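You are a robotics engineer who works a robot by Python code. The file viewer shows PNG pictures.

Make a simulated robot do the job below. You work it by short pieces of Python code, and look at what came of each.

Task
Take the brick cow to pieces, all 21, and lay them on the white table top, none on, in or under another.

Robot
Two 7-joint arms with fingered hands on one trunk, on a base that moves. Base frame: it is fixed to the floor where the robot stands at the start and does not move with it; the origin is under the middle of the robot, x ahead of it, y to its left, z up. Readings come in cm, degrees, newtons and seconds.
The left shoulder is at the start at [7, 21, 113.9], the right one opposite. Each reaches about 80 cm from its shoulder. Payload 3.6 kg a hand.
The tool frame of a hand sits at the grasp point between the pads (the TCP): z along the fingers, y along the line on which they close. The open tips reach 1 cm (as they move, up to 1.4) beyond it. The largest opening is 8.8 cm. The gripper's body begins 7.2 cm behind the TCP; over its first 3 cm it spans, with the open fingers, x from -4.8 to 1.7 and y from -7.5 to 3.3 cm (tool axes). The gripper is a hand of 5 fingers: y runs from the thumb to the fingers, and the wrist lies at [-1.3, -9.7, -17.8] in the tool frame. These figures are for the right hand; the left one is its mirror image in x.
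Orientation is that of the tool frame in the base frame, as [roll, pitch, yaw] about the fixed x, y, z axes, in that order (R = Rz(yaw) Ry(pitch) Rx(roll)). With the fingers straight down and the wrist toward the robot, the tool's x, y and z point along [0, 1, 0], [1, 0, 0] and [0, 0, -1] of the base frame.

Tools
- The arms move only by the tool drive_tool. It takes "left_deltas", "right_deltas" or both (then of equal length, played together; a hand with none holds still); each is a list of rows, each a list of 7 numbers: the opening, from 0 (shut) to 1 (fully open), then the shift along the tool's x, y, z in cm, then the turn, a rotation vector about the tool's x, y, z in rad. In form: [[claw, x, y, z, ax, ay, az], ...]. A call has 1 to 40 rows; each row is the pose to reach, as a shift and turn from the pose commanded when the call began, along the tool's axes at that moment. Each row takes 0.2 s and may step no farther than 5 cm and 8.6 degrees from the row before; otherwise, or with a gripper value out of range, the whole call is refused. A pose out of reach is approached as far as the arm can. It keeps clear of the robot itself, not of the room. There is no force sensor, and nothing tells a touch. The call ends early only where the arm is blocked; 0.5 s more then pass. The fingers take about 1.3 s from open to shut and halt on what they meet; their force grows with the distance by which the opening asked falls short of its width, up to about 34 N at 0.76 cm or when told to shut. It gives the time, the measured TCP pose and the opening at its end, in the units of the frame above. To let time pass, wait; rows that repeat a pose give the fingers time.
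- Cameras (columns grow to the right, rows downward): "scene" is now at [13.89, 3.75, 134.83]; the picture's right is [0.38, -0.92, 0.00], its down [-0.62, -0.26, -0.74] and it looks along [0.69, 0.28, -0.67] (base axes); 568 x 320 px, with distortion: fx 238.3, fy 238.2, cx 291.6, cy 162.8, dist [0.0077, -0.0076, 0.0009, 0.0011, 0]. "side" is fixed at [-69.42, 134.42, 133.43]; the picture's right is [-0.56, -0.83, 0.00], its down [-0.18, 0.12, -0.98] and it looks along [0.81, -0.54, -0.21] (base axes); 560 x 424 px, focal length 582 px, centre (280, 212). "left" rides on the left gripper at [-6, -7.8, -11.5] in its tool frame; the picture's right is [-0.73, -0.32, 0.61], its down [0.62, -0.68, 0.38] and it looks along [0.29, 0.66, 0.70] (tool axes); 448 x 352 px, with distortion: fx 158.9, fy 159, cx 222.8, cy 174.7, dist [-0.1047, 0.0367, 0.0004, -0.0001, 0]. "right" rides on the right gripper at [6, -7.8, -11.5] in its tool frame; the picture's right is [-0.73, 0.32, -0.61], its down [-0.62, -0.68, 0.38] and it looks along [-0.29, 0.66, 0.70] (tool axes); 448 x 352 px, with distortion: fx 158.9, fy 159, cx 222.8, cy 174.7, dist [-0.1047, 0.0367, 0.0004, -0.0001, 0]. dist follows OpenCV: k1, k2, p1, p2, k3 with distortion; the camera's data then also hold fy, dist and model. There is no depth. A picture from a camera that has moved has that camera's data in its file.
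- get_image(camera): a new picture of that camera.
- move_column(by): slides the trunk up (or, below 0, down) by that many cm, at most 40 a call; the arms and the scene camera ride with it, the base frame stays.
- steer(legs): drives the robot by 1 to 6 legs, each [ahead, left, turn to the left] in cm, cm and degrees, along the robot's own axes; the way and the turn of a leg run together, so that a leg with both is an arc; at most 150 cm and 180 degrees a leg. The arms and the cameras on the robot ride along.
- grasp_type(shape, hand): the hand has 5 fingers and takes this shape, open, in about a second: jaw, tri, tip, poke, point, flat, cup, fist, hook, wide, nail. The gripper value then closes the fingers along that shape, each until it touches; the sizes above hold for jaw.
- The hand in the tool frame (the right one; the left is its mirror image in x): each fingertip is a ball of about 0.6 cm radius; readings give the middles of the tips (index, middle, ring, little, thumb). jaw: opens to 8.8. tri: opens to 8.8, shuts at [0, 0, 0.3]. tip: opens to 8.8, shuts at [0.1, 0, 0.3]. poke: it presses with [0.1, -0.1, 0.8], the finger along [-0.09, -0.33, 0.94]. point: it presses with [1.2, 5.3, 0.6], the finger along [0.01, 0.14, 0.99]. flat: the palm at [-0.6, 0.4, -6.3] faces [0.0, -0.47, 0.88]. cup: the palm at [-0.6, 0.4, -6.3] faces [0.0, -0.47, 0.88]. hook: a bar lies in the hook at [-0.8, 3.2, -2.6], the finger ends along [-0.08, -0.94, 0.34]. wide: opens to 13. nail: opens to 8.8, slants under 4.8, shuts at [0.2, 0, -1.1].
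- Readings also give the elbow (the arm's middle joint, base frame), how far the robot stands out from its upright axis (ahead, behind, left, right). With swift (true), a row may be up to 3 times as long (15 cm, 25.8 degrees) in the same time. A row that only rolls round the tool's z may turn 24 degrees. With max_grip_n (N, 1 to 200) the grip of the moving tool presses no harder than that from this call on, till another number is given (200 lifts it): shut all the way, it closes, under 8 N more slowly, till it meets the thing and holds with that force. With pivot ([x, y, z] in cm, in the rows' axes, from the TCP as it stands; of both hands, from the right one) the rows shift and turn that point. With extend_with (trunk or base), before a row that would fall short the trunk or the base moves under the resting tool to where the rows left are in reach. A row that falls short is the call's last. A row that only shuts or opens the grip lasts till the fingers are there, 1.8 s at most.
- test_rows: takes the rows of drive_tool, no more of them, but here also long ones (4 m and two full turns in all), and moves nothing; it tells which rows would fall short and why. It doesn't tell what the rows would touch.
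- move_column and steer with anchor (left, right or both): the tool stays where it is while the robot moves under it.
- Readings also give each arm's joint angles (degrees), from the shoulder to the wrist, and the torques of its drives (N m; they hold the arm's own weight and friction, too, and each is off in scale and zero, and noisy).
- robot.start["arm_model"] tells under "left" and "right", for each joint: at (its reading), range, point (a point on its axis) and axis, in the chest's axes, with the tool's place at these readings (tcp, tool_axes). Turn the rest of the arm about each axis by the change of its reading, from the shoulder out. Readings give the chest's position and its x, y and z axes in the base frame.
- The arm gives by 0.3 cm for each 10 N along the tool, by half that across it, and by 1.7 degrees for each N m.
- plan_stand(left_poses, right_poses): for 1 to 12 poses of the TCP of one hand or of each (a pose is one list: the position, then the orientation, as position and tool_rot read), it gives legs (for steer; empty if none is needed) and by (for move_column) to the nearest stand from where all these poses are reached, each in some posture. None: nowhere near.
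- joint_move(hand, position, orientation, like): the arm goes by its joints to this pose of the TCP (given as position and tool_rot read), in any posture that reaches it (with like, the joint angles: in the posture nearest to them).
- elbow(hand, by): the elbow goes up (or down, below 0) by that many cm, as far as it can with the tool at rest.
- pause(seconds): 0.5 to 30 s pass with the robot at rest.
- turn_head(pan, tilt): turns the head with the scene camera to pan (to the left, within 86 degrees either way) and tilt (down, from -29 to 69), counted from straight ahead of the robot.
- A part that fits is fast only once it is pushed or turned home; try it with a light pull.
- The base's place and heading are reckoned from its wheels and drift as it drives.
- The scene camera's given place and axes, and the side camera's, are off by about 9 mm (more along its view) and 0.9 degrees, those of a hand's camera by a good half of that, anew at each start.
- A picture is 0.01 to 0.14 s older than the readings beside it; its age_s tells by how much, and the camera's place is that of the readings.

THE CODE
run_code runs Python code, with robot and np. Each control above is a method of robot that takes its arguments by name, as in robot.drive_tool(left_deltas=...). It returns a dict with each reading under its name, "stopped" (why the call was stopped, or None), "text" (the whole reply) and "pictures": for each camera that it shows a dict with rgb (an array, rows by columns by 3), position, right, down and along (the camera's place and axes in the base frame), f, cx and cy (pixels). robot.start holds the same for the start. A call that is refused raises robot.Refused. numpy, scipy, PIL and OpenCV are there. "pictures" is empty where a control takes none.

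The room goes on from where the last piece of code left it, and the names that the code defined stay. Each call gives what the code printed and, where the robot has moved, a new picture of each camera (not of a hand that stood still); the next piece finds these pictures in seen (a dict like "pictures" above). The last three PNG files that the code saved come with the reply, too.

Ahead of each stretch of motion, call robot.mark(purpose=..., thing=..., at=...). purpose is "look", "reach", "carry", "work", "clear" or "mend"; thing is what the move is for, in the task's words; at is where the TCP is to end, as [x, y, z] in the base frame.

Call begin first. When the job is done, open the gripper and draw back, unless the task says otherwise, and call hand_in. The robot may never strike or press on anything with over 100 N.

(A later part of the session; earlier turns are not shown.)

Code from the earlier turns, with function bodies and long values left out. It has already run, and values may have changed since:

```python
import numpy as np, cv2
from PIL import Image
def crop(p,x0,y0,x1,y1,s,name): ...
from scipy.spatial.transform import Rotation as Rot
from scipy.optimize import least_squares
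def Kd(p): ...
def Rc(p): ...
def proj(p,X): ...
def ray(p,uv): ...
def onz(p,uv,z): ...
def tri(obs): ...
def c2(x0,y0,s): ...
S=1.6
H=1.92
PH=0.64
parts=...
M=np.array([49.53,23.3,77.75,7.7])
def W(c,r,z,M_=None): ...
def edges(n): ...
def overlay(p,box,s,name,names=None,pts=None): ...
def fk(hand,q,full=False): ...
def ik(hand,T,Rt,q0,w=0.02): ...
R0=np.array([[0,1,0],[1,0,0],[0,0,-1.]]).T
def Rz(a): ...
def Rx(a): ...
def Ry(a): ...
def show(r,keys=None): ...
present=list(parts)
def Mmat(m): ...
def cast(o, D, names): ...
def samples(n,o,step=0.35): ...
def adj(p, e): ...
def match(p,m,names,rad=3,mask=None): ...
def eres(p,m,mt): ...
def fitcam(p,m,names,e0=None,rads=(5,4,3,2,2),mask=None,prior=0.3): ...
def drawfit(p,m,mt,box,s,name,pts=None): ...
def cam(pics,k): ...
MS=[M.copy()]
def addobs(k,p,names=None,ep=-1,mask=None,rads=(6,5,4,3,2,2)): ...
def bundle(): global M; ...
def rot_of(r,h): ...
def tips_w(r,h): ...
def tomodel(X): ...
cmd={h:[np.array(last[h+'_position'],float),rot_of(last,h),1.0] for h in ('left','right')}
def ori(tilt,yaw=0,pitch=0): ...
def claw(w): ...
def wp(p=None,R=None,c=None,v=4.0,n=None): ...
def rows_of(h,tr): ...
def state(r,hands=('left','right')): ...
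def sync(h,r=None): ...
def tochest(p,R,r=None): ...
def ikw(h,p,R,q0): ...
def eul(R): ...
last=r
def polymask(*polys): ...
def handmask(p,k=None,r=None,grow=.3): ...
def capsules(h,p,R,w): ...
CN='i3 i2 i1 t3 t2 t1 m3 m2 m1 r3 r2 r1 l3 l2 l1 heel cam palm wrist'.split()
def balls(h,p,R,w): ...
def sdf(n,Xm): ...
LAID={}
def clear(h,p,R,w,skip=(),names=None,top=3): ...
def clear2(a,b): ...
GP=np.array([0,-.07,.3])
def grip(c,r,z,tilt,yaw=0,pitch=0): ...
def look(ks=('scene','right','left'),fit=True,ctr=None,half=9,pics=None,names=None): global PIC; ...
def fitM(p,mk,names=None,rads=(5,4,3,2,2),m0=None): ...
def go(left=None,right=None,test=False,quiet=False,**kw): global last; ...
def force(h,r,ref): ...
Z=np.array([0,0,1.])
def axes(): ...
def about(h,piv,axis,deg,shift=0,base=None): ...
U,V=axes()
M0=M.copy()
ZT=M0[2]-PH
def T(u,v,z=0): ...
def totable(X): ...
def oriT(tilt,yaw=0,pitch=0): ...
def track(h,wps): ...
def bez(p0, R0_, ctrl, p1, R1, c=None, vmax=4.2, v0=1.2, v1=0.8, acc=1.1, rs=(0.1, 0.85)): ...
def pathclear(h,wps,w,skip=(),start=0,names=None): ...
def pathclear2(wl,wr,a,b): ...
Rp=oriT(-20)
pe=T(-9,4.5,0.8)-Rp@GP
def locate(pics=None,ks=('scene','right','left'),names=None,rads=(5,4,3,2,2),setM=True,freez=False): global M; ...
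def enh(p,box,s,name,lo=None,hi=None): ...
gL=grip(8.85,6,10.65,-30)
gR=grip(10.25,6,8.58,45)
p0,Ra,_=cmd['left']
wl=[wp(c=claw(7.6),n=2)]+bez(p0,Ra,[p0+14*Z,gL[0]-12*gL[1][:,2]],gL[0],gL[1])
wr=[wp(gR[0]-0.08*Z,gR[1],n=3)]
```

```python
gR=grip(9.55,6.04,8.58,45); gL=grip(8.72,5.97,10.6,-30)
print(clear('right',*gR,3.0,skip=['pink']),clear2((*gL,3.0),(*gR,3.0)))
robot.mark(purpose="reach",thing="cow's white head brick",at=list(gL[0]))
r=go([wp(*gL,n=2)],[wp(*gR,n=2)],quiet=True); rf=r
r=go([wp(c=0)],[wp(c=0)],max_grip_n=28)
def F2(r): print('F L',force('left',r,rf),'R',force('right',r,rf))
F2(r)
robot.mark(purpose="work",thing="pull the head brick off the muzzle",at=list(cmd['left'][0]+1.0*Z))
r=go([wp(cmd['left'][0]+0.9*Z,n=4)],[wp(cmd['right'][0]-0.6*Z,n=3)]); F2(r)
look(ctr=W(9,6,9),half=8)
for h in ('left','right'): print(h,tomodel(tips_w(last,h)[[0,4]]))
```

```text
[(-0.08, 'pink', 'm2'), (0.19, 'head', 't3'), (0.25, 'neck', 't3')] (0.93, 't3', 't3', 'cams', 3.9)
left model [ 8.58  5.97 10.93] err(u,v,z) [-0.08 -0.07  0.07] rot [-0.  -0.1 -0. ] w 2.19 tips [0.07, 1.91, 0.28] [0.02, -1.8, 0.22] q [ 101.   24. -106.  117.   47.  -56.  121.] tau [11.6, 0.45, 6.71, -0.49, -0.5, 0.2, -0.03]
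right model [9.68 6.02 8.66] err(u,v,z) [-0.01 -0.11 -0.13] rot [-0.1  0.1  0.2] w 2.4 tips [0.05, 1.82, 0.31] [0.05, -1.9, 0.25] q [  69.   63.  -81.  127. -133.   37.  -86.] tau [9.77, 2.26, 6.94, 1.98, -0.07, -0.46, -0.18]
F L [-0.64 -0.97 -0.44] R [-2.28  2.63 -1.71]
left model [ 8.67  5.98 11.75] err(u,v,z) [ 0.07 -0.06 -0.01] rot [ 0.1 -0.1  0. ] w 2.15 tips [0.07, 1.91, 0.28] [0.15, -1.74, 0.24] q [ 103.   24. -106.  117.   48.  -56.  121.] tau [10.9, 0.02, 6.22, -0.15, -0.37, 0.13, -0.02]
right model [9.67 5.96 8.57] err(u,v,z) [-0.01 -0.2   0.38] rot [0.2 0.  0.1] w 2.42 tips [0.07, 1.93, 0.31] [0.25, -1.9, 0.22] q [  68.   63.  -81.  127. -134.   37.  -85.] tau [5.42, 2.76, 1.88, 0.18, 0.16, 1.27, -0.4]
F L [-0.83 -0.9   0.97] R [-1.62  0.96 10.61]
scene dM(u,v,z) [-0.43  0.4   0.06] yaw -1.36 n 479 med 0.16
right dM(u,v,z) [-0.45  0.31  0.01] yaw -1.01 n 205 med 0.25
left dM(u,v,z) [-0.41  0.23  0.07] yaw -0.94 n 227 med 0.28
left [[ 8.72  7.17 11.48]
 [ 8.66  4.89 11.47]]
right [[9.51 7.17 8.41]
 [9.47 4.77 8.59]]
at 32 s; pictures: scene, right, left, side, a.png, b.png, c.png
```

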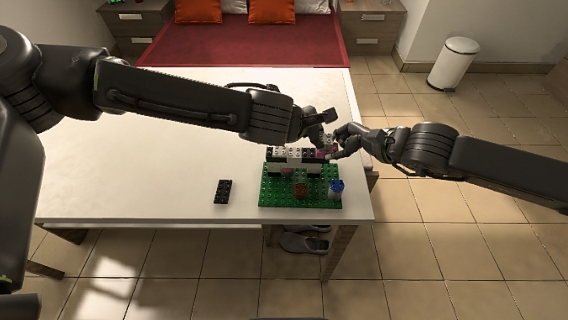

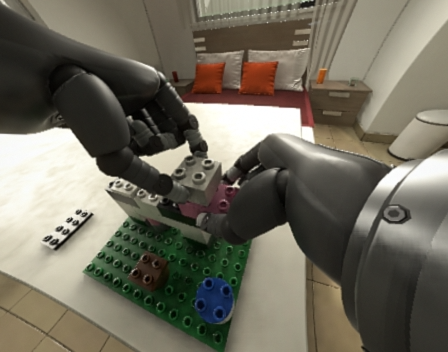

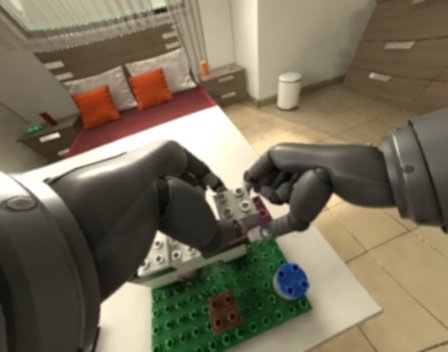

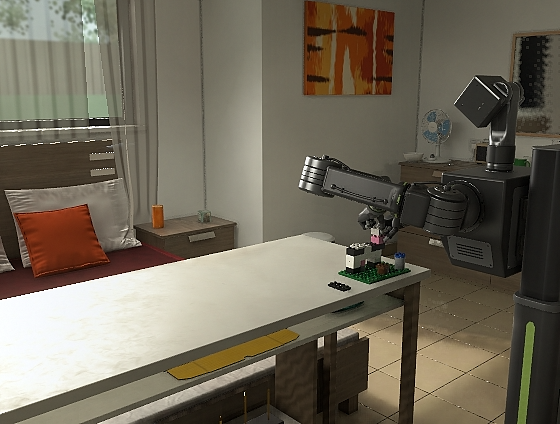

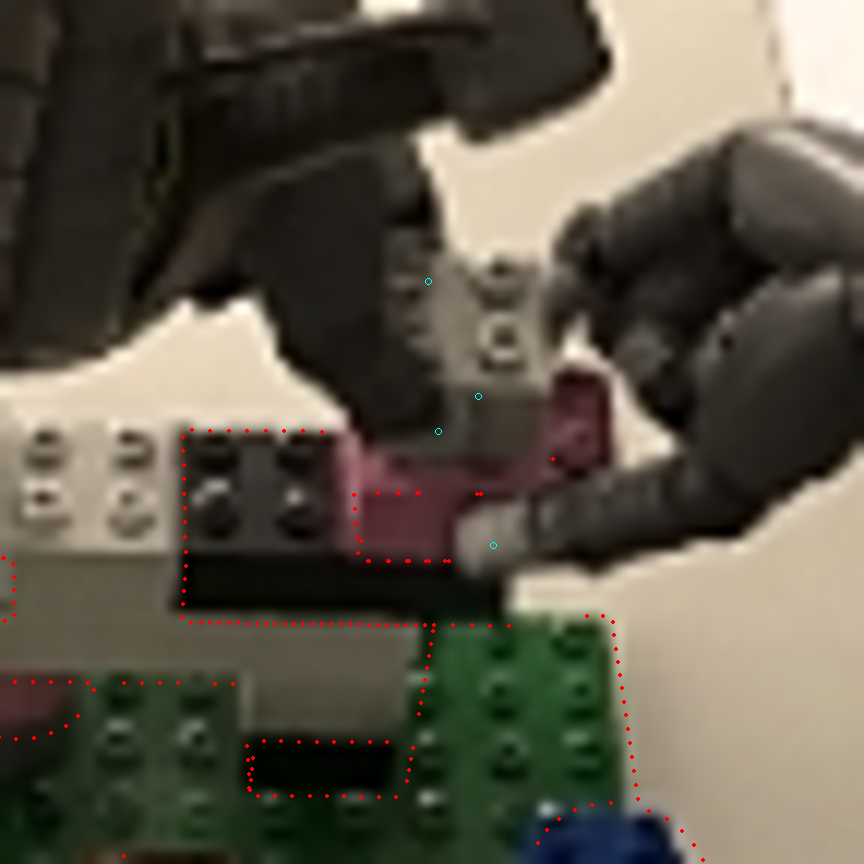

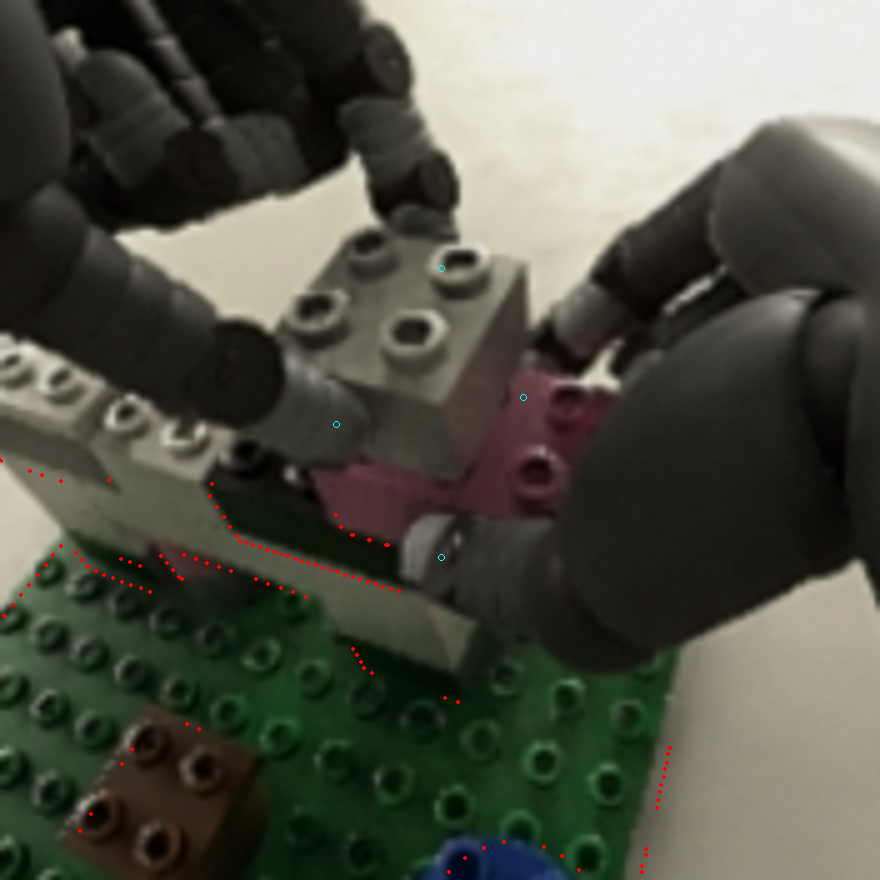

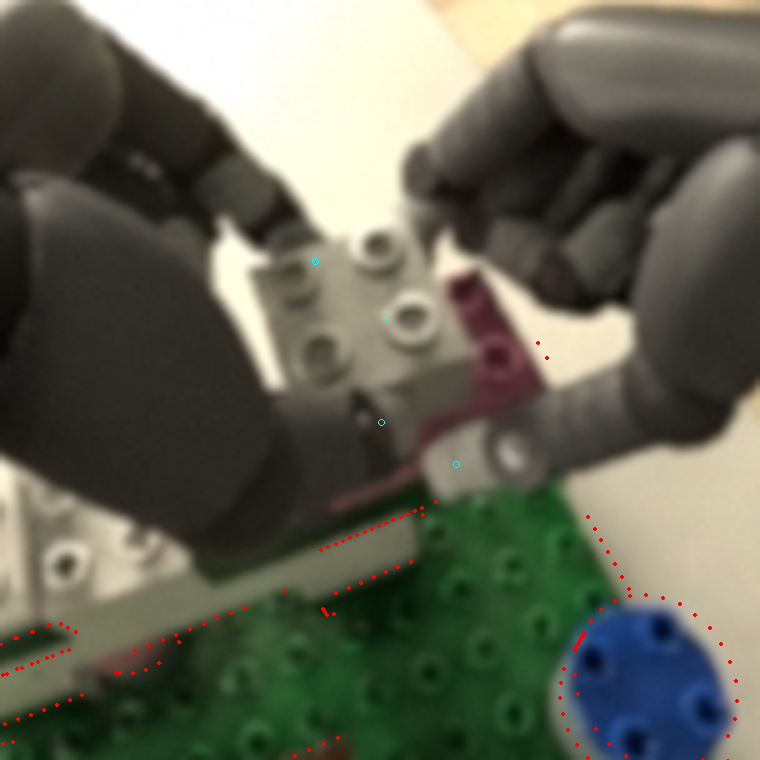

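```python
present.remove('head'); locate()
def evalgrip(h,piece,c,z,t,other=None,r=None,yaw=0,wo=4.6,names=None):
    r=(parts[piece][2]+parts[piece][3])/2 if r is None else r
    g=grip(c,r,z,t,yaw); names=present if names is None else names
    X,rad,i=balls(h,*g,3.1); Xm=(X-M[:3])@Mmat(M); out=[]
    for n in names:
        d=sdf(n,Xm)-rad; d[(i==0)|(i==3)]+=9 if n==piece else .25; out.append((round(float(d.min()),2),n,CN[i[d.argmin()]]))
    d=Xm[:,2]+PH-rad; out.append((round(float(d.min()),2),'table',CN[i[d.argmin()]]))
    o=None
    if other is not None: o=clear2((*g,3.1),(*other,3.1)) if h=='left' else clear2((*other,3.1),(*g,3.1))
    return sorted(out)[:3],o
oR=(cmd['right'][0]+.55*Z,cmd['right'][1])
for c,z,t in [(8.3,6.85,-25),(8.2,6.85,-22),(8.0,6.85,-25),(8.2,6.9,-28)]: print(c,z,t,evalgrip('left','neck',c,z,t,oR))
nm=[n for n in present if n!='pink']
for c,z,t in [(8.4,4.8,50),(8.5,4.7,55),(8.5,4.7,60),(8.4,4.8,45),(8.6,4.6,50)]: print(c,z,t,evalgrip('right','bodyF',c,z,t,grip(8.1,6,6.85,-25),names=nm))
```

```text
plate moved (u,v,z) [-0.29  0.15  0.  ] yaw -1.03 | total [-0.29  0.3   0.02] -1.2 {'scene': (477, 0.29), 'right': (205, 0.24), 'left': (211, 0.55)}
8.3 6.85 -25 ([(0.4, 'pink', 't3'), (0.44, 'mid', 'r2'), (0.45, 'neck', 'm2')], (1.39, 't3', 't3', 'cams', 3.4))
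8.2 6.85 -22 ([(0.39, 'pink', 't3'), (0.55, 'neck', 'm2'), (0.62, 'mid', 'r2')], (1.51, 't3', 't3', 'cams', 2.8))
8.0 6.85 -25 ([(0.4, 'mid', 'r2'), (0.42, 'pink', 't3'), (0.45, 'neck', 'm2')], (1.82, 't3', 't3', 'cams', 3.8))
8.2 6.9 -28 ([(0.25, 'mid', 'r2'), (0.38, 'pink', 't3'), (0.39, 'neck', 'm2')], (1.52, 't3', 't3', 'cams', 4.2))
8.4 4.8 50 ([(-0.45, 'neck', 'm2'), (0.62, 'legF', 't3'), (0.64, 'bodyF', 't2')], (0.47, 't3', 't3', 'cams', 3.3))
8.5 4.7 55 ([(-0.18, 'neck', 'm2'), (0.57, 'legF', 't3'), (0.73, 'bodyF', 't2')], (0.71, 't3', 't3', 'cams', 4.7))
8.5 4.7 60 ([(-0.05, 'neck', 'm2'), (0.57, 'legF', 't3'), (0.78, 'bodyF', 'i2')], (0.75, 't3', 't3', 'cams', 5.9))
8.4 4.8 45 ([(-0.57, 'neck', 'm2'), (0.62, 'legF', 't3'), (0.64, 'bodyF', 't2')], (0.4, 't3', 't3', 'cams', 2.1))
8.6 4.6 50 ([(-0.13, 'neck', 'm2'), (0.49, 'legF', 't3'), (0.76, 'bodyF', 't2')], (0.82, 't3', 't3', 'cams', 3.7))
at 32 s; pictures: none, as the robot has not moved
```

```python
def chk(h,wps,w,skip=(),start=0,lim=0.12,ignore=()):
    bad=[]
    for i,(p,R,c) in enumerate(track(h,wps)):
        if i<start: continue
        ww=w if w is not None else max(c*8.8,3.1)
        bad+=[(d,n,f,i) for d,n,f in clear(h,p,R,ww,skip,None,4) if n not in ignore]
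    bad=sorted(bad)[:2]; print(h,'clear',bad); assert bad[0][0]>=lim,'too close'
def plan_carry(h,u,v,tilt,gz,yaw=0,hi=17,up=None,ctrl=None):
    Rp=oriT(tilt,yaw); pe=T(u,v,gz)-Rp@GP; p0,Ra,_=cmd[h]; up=Z if up is None else up/np.linalg.norm(up)
    mid=(p0+pe)/2; mid[2]=ZT+hi
    return bez(p0,Ra,ctrl if ctrl is not None else [p0+6*up,mid,pe+9*Z],pe,Rp,v1=.6)
def plan_reach(h,g,wo=4.7,wrel=4.9,hi=18,back=9,rel=True,ctrl=None,app=None):
    p0,Ra,_=cmd[h]; mid=(p0+g[0])/2; mid[2]=ZT+hi; app=-g[1][:,2] if app is None else np.array(app)/np.linalg.norm(app)
    w=bez(p0,Ra,ctrl if ctrl is not None else [p0+9*Z,mid,g[0]+back*app],g[0],g[1],c=claw(wo),v1=.7)
    for x in w[:2]: x['c']=claw(wrel)
    return ([wp(c=claw(wrel),n=3)] if rel else [])+w
def sizeof(n):
    c0,c1,r0,r1,z0,z1,rd=parts[n]; return np.array([(c1-c0)*.8,(r1-r0)*.8,(z1-z0+.34)/2])
def laid(n,u,v): hs=sizeof(n); LAID[n]=(T(u,v,hs[2]),hs)
def tipsrep():
    for h in ('left','right'): print(h,'tips',tomodel(tips_w(last,h)[[0,4]]).round(2).tolist())
wl=plan_carry('left',-9.3,12.5,-30,1.08,hi=19); wr=[wp(cmd['right'][0]+.55*Z,n=3)]
chk('left',wl,3.1); assert go(wl,wr,test=True)
robot.mark(purpose="carry",thing="cow's white head brick",at=list(wl[-1]['p']))
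r=go(wl,wr,max_grip_n=14); F2(r); laid('head',-9,12.5)
look(ks=('left','scene'),fit=False,ctr=T(-9,12.5,1),half=7)
locate({'scene':PIC['scene'],'left':PIC['left']})
gL=grip(8.25,6,6.82,-25)
wl=plan_reach('left',gL,hi=20); chk('left',wl,None,start=3); print(pathclear2(wl,None,4.7,3.1)); assert go(wl,test=True)
robot.mark(purpose="reach",thing="cow's black neck brick (to steady it)",at=list(gL[0]))
r=go(wl); tipsrep()
```

```text
left clear [(0.34, 'table', 't3', 11), (0.92, 'table', 't3', 10)]
12 rows: ['every row is in reach']
left model [-5.76  7.43  0.71] err(u,v,z) [0.06 0.02 0.03] rot [-0.   0.1  0.3] w 2.34 tips [-0.14, 1.78, 0.41] [0.0, -2.05, 0.37] q [  92.   61. -117.  116.   42.  -28.   94.] tau [8.72, -0.3, 6.23, 1.34, -0.2, 0.36, -0.01]
right model [9.88 5.97 8.73] err(u,v,z) [ 0.04 -0.14 -0.01] rot [-0.1 -0.1  0. ] w 2.62 tips [0.07, 1.93, 0.31] [0.09, -1.95, 0.2] q [  68.   63.  -81.  127. -133.   37.  -86.] tau [8.54, 2.46, 6.89, 1.96, -0.04, -0.32, -0.11]
F L [-3.09  0.07  3.03] R [-2.18  2.51 -0.74]
plate moved (u,v,z) [ 0.07 -0.22  0.  ] yaw 3.14 | total [-0.04  0.08  0.03] 1.9 {'scene': (481, 0.25), 'left': (78, 1.07)}
left clear [(0.39, 'mid', 'r2', 14), (0.42, 'neck', 'm2', 14)]
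((1.39, 't3', 't3'), 13)
15 rows: ['every row is in reach']
left model [8.17 6.01 7.16] err(u,v,z) [ 0.   -0.05  0.06] rot [-0.1 -0.   0. ] w 4.79 tips [-0.04, 2.98, 0.46] [0.03, -2.99, 0.28] q [  98.   22. -109.  116.   44.  -60.  123.] tau [11.85, 0.86, 6.16, 0.3, -0.35, 0.11, -0.09]
left tips [[8.31, 7.87, 6.75], [8.23, 4.14, 6.89]]
right tips [[9.83, 7.13, 8.55], [9.79, 4.7, 8.64]]
at 41 s; pictures: scene, left, side, a.png, b.png
```

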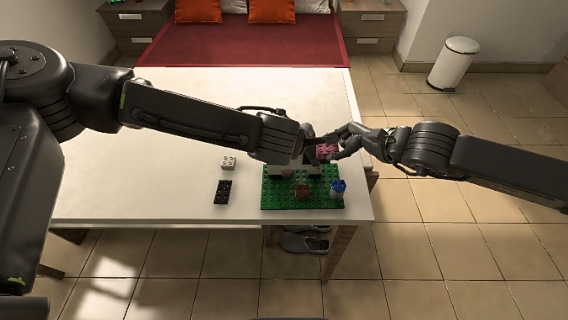

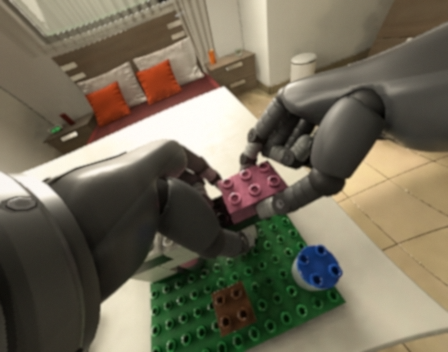

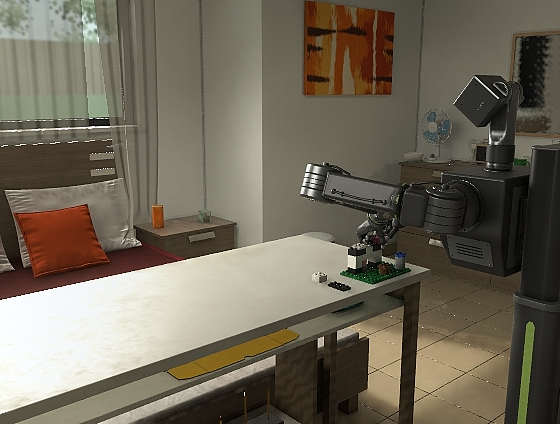

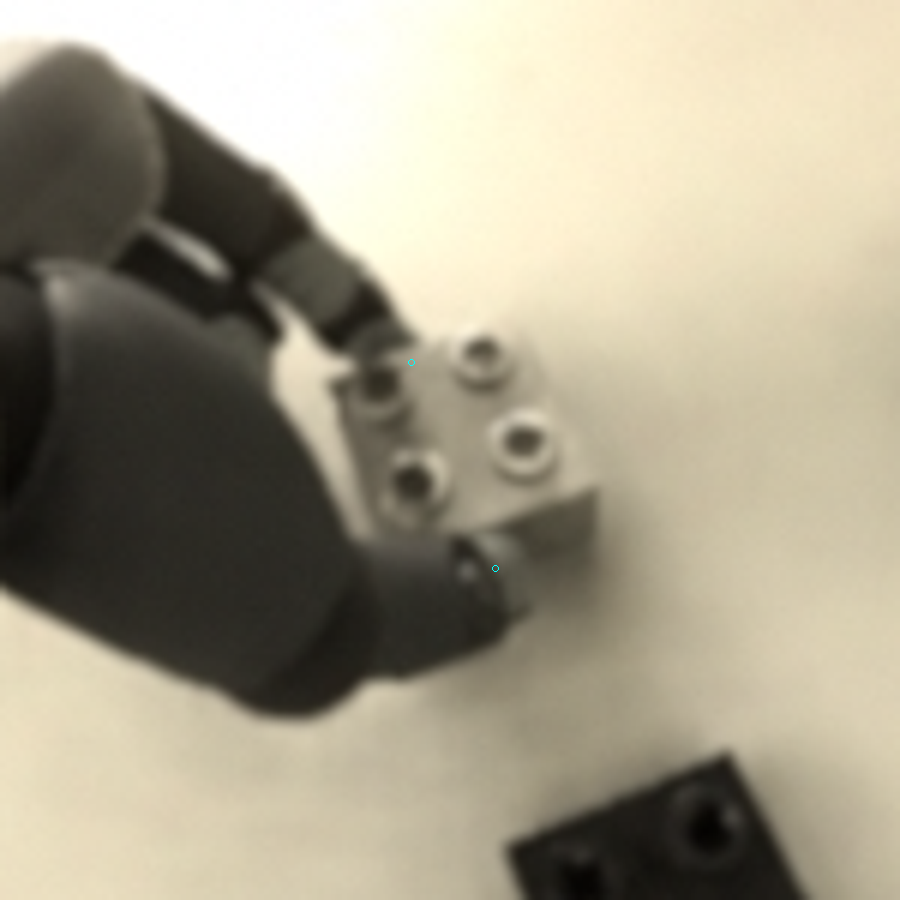

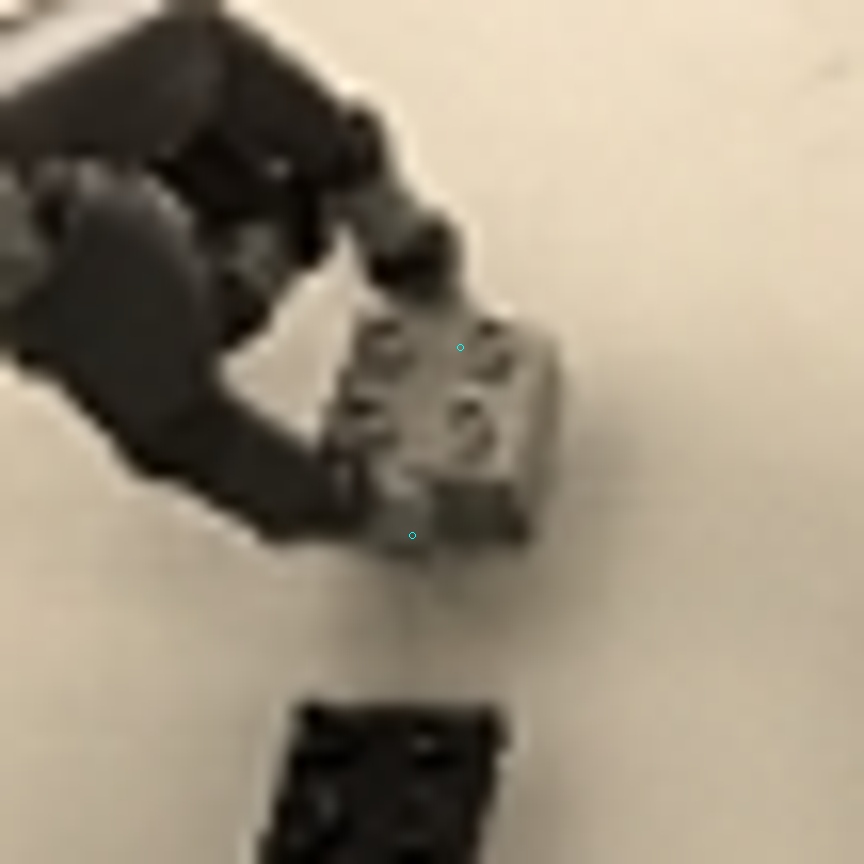

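```python
def snap(ks=('scene','right','left')):
    global PIC
    PIC={k:robot.get_image(camera=k)['pictures'][k] for k in ks}; return PIC
locate(snap()); tipsrep()
def pull(hp,hh,name,up=1.0,dn=0.6,n=4,peel=0,piv=None):
    robot.mark(purpose="work",thing=name,at=list(cmd[hp][0]+up*Z))
    w={hp:[wp(cmd[hp][0]+up*Z,n=n)] if not peel else [wp(*about(hp,piv,axes()[0],peel,up*Z),n=n)],hh:[wp(cmd[hh][0]-dn*Z,n=2)]}
    r=go(**w); F2(r); return r
rf=last
r=go([wp(c=0)],[wp(c=0)],max_grip_n=28,quiet=True); F2(r)
r=pull('right','left',"pull the pink muzzle off the neck",up=1.1,dn=.6)
look(ctr=W(9,6,8),half=8); tipsrep()
```

```text
plate moved (u,v,z) [ 0.13 -0.13  0.  ] yaw -0.40 | total [ 0.06 -0.04  0.03] 1.5 {'scene': (330, 0.33), 'right': (150, 0.35), 'left': (131, 0.74)}
left tips [[8.22, 7.97, 6.75], [8.16, 4.24, 6.89]]
right tips [[9.74, 7.23, 8.55], [9.72, 4.81, 8.64]]
F L [-0.13 -1.19  0.33] R [ 1.65 -2.62  3.37]
left model [8.14 6.1  7.04] err(u,v,z) [ 0.08 -0.06  0.54] rot [ 0.2 -0.2 -0.1] w 2.14 tips [-0.03, 1.76, 0.34] [-0.13, -1.97, 0.2] q [  98.   22. -109.  116.   43.  -60.  123.] tau [7.49, 0.5, 1.56, -0.33, 0.49, -0.65, -0.23]
right model [9.75 6.11 9.87] err(u,v,z) [0.02 0.02 0.03] rot [-0.1  0.   0. ] w 2.2 tips [0.03, 1.79, 0.24] [0.07, -1.85, 0.16] q [  70.   63.  -81.  127. -131.   38.  -86.] tau [9.21, 1.17, 7.3, 1.39, -0.13, -0.33, -0.04]
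F L [ 0.07 -2.9  11.92] R [ 2.84 -3.88  2.02]
scene dM(u,v,z) [-0.18  0.51  0.02] yaw -1.48 n 330 med 0.11
right dM(u,v,z) [-0.18  0.42 -0.13] yaw -1.28 n 145 med 0.18
left dM(u,v,z) [-0.25  0.41  0.07] yaw -1.31 n 155 med 0.34
left tips [[8.24, 7.2, 6.75], [8.28, 4.87, 6.9]]
right tips [[9.66, 7.23, 9.72], [9.62, 4.95, 9.81]]
at 45 s; pictures: scene, right, left, side, a.png, b.png, c.png
```

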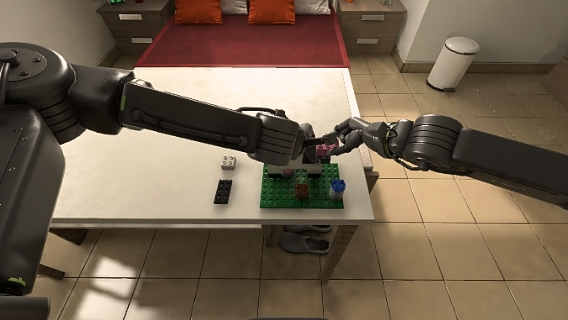

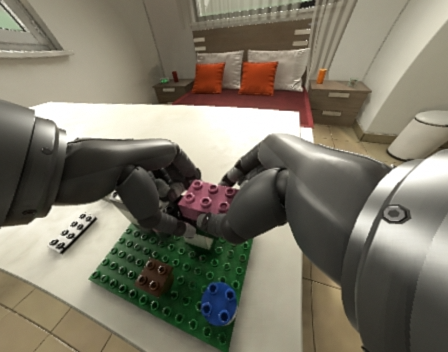

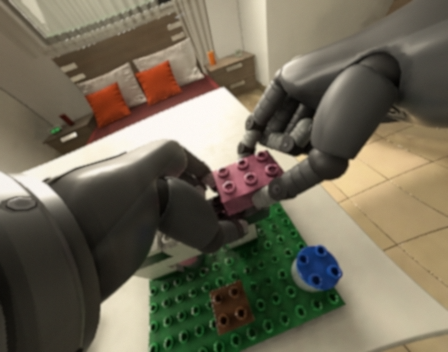

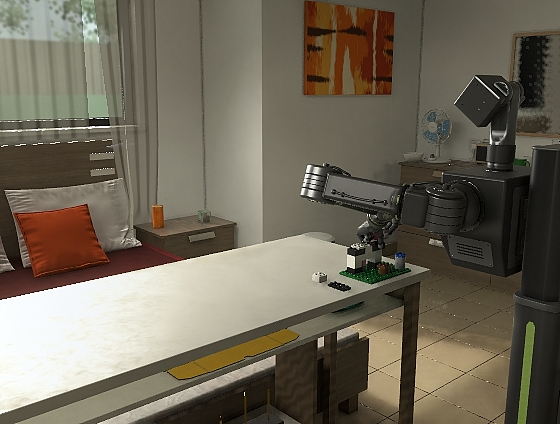

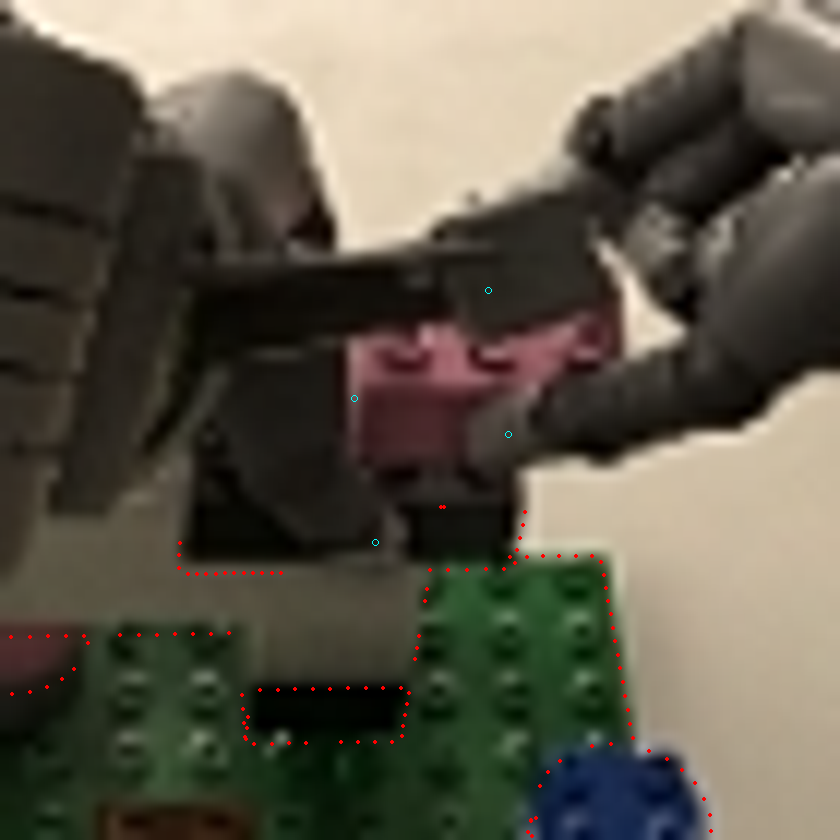

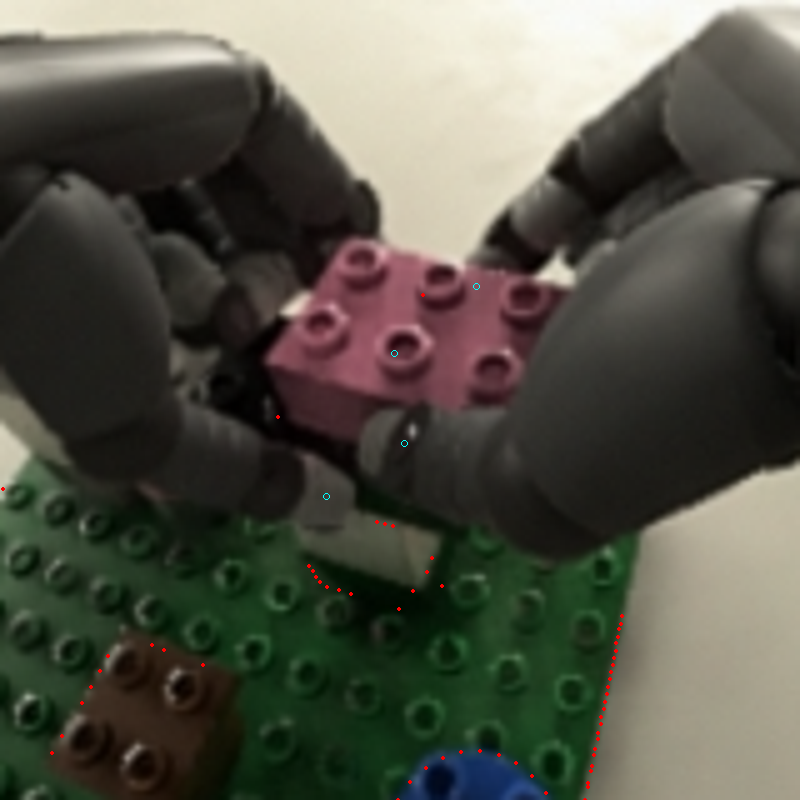

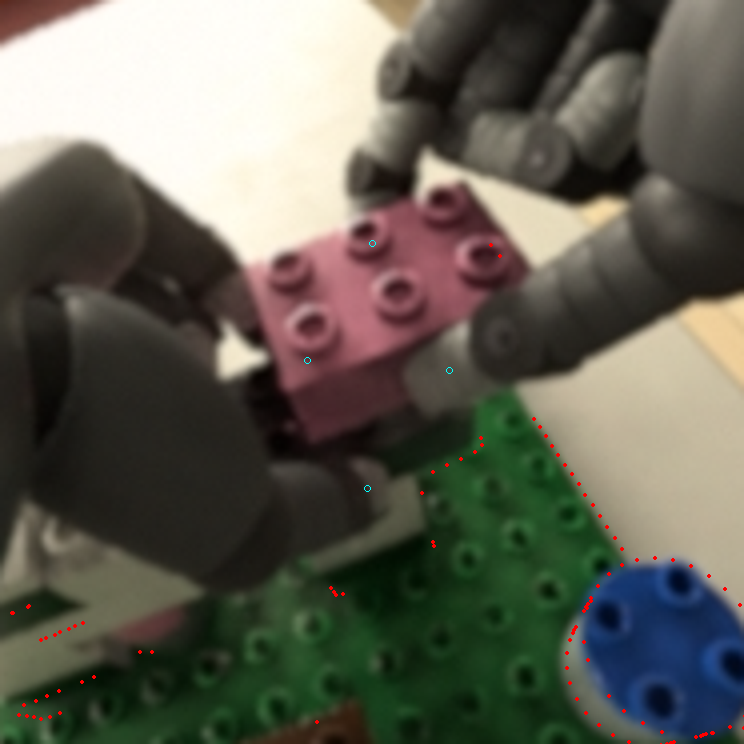

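```python
present.remove('pink'); locate(); tipsrep()
oL=(cmd['left'][0]+.55*Z,cmd['left'][1])
for c,z,t in [(8.55,4.6,62),(8.6,4.55,66),(8.6,4.6,70),(8.5,4.6,72),(8.65,4.5,58),(8.65,4.5,62)]: print(c,z,t,evalgrip('right','bodyF',c,z,t,oL), clear('right',*grip(c,6,z,t),4.7,names=['lid','can2']))
wr=plan_carry('right',5,33,45,0.98,ctrl=[cmd['right'][0]+4*Z+3*axes()[0],T(22,22,16),T(7,33,10)])
go(None,wr,test=True); print(pathclear2(None,wr,3.1,3.1))
```

```text
plate moved (u,v,z) [-0.02  0.21 -0.  ] yaw -1.34 | total [-0.04  0.16  0.03] 0.2 {'scene': (321, 0.27), 'right': (141, 0.53), 'left': (154, 0.35)}
left tips [[8.23, 7.12, 6.75], [8.32, 4.79, 6.9]]
right tips [[9.65, 7.19, 9.72], [9.66, 4.91, 9.81]]
8.55 4.6 62 ([(0.14, 'neck', 'm2'), (0.49, 'legF', 't3'), (0.81, 'bodyF', 'i2')], (0.73, 't3', 't3', 'cams', 6.1)) [(1.07, 'lid', 't2'), (1.47, 'can2', 't2'), (3.35, 'table', 'l1')]
8.6 4.55 66 ([(0.4, 'neck', 'm2'), (0.45, 'legF', 't3'), (0.87, 'bodyF', 'i2')], (0.84, 't3', 't3', 'cams', 7.2)) [(0.89, 'lid', 't2'), (1.28, 'can2', 't2'), (2.87, 'table', 'l1')]
8.6 4.6 70 ([(0.49, 'legF', 't3'), (0.53, 'neck', 'm2'), (0.88, 'bodyF', 'i2')], (0.81, 't3', 't3', 'cams', 8.1)) [(0.78, 'lid', 't2'), (1.17, 'can2', 't2'), (2.5, 'table', 'l1')]
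8.5 4.6 72 ([(0.49, 'legF', 't3'), (0.52, 'neck', 'm2'), (0.8, 'lid', 't1')], (0.76, 't3', 't3', 'cams', 8.4)) [(0.65, 'lid', 't1'), (1.12, 'can2', 't1'), (2.3, 'table', 'l1')]
8.65 4.5 58 ([(0.18, 'neck', 'm2'), (0.41, 'legF', 't3'), (0.86, 'bodyF', 'i2')], (0.86, 't3', 't3', 'cams', 5.4)) [(1.08, 'lid', 't2'), (1.46, 'can2', 't2'), (3.68, 'table', 'l1')]
8.65 4.5 62 ([(0.33, 'neck', 'm2'), (0.41, 'legF', 't3'), (0.88, 'bodyF', 'i2')], (0.89, 't3', 't3', 'cams', 6.3)) [(0.95, 'lid', 't2'), (1.34, 'can2', 't2'), (3.25, 'table', 'l1')]
12 rows: ['every row is in reach']
((3.14, 't2', 't3'), 0)
at 45 s; pictures: scene, side
```

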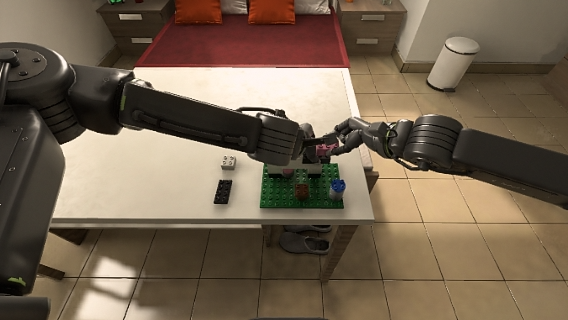

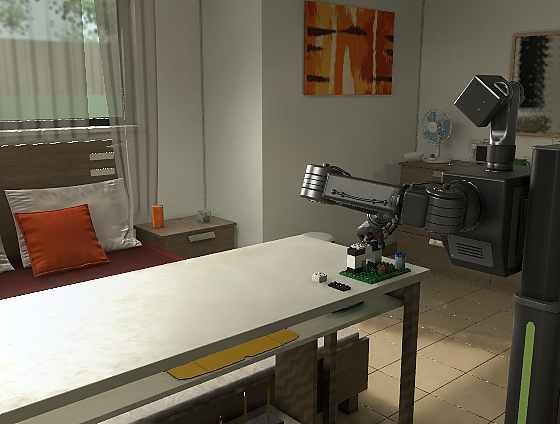

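```python
chk('right',wr,3.1)
robot.mark(purpose="carry",thing="cow's pink muzzle brick",at=list(wr[-1]['p']))
r=go(None,wr,max_grip_n=14); laid('pink',5,33)
look(ks=('right','scene'),fit=False,ctr=T(5,33,1),half=7); locate()
gR=grip(8.55,6,4.62,68); p0=cmd['right'][0]
wr=plan_reach('right',gR,ctrl=[p0+9*Z+3*axes()[0],T(30,20,13),gR[0]-14*gR[1][:,2],gR[0]-7*gR[1][:,2]])
wl=[wp(cmd['left'][0]+.4*Z,n=3)]
chk('right',wr,None,start=3); print(pathclear2(wl,wr,3.1,4.7)); assert go(wl,wr,test=True)
robot.mark(purpose="reach",thing="cow's long white body brick (to steady it)",at=list(gR[0]))
r=go(wl,wr); locate(snap()); tipsrep()
```

```text
right clear [(0.23, 'table', 't3', 11), (0.82, 'table', 't3', 10)]
right model [ 3.4  20.57  0.43] err(u,v,z) [ 0.12 -0.01 -0.1 ] rot [ 0.  0. -0.] w 2.27 tips [0.03, 1.79, 0.24] [-0.02, -1.99, 0.14] q [  69.   13.  -79.   46.  -90.   27. -144.] tau [15.4, -0.49, 5.2, 1.86, 0.04, -0.33, -0.06]
plate moved (u,v,z) [0.05 0.05 0.  ] yaw -0.06 | total [0.01 0.21 0.03] 0.1 {'scene': (345, 0.11)}
right clear [(0.37, 'neck', 'm2', 16), (0.66, 'bodyF', 't3', 15)]
((0.78, 't3', 't3'), 16)
17 rows: ['every row is in reach']
left model [8.05 5.99 7.  ] err(u,v,z) [-0.04 -0.05  0.1 ] rot [ 0.1 -0.1  0.2] w 2.21 tips [-0.03, 1.76, 0.34] [-0.05, -1.9, 0.18] q [  99.   22. -110.  116.   44.  -60.  123.] tau [10.35, 0.98, 4.74, -0.26, -0.2, -0.11, -0.18]
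right model [8.79 6.12 4.65] err(u,v,z) [ 0.11  0.12 -0.09] rot [ 0.   0.  -0.1] w 4.7 tips [0.04, 2.87, 0.38] [-0.01, -2.97, 0.28] q [  83.   59. -118.  118.  -57.  -16. -152.] tau [10.08, 0.06, 6.52, 2.29, -0.02, -0.38, -0.19]
plate moved (u,v,z) [-0.11 -0.08  0.  ] yaw -0.03 | total [-0.1   0.13  0.03] 0.1 {'scene': (295, 0.61), 'right': (131, 0.51), 'left': (111, 0.68)}
left tips [[8.19, 7.15, 6.7], [8.24, 4.86, 6.85]]
right tips [[8.63, 7.96, 4.54], [8.7, 4.31, 4.53]]
at 52 s; pictures: scene, right, side, a.png, b.png
```

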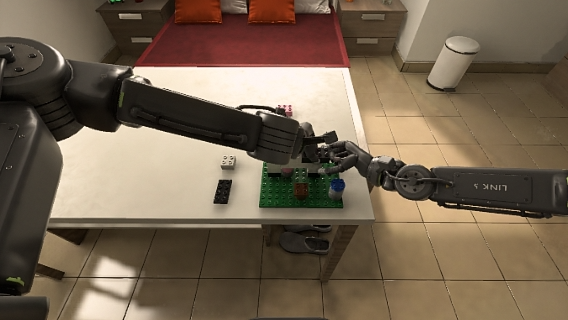

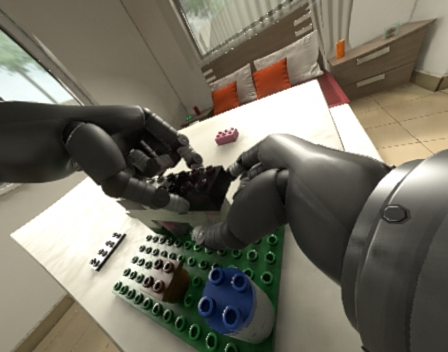

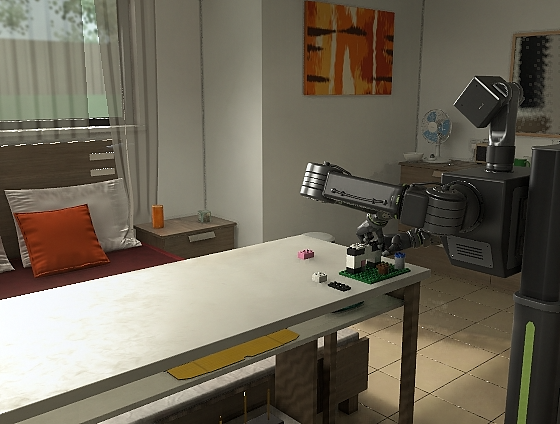

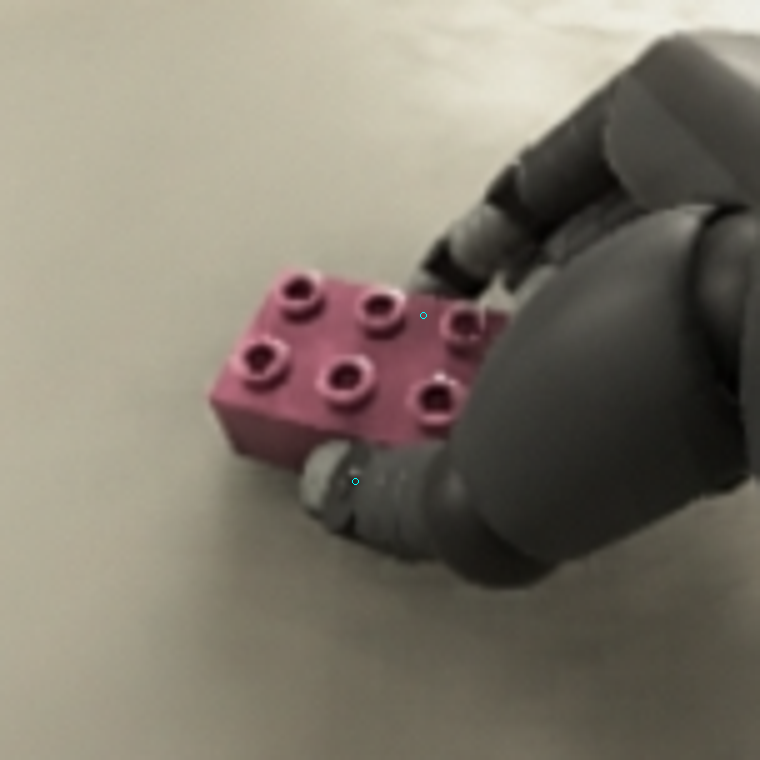

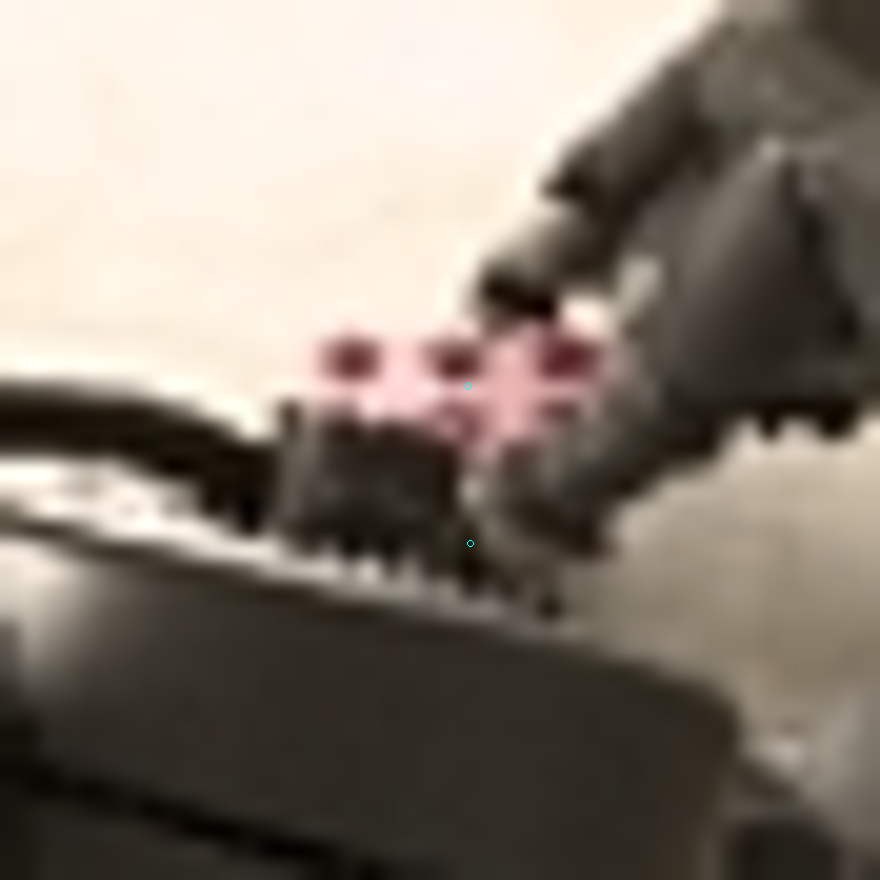

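```python
U,V=axes(); rf=last
r=go(None,[wp(cmd['right'][0]-.17*U-.15*V+.12*Z,n=1)],quiet=True)
r=go([wp(c=0)],[wp(c=0)],max_grip_n=28,quiet=True); F2(r)
r=pull('left','right',"pull the neck brick off the body",up=1.3,dn=.65)
look(ctr=W(8,6,6),half=8); tipsrep()
```

```text
F L [-0.38 -0.56  0.6 ] R [ 0.58 -0.61 -0.77]
left model [8.2  6.16 7.75] err(u,v,z) [ 0.1   0.14 -0.44] rot [-0.3  0.1 -0.1] w 2.14 tips [-0.01, 1.91, 0.36] [0.21, -1.81, 0.15] q [ 100.   22. -109.  116.   46.  -60.  122.] tau [17.2, 0.16, 12.29, -0.41, -1.52, 0.88, 0.15]
right model [8.81 6.1  4.67] err(u,v,z) [0.19 0.17 0.47] rot [ 0.4  0.2 -0.1] w 2.26 tips [0.14, 1.76, 0.23] [0.29, -1.87, 0.24] q [  83.   59. -118.  118.  -56.  -17. -153.] tau [4.37, 1.21, 1.25, -0.53, 0.15, 1.14, -0.39]
F L [ -0.9    2.97 -17.7 ] R [-2.57  0.88 12.  ]
scene dM(u,v,z) [-0.79  0.63  0.88] yaw -3.27 n 277 med 0.20
right dM(u,v,z) [-0.64  0.26 -0.23] yaw -1.02 n 89 med 0.52
left dM(u,v,z) [-0.52  0.34  1.07] yaw -1.72 n 132 med 0.37
left tips [[8.27, 7.36, 7.42], [8.16, 5.03, 7.54]]
right tips [[8.64, 7.2, 4.73], [8.6, 4.93, 4.84]]
at 55 s; pictures: scene, right, left, side, a.png, b.png, c.png
```

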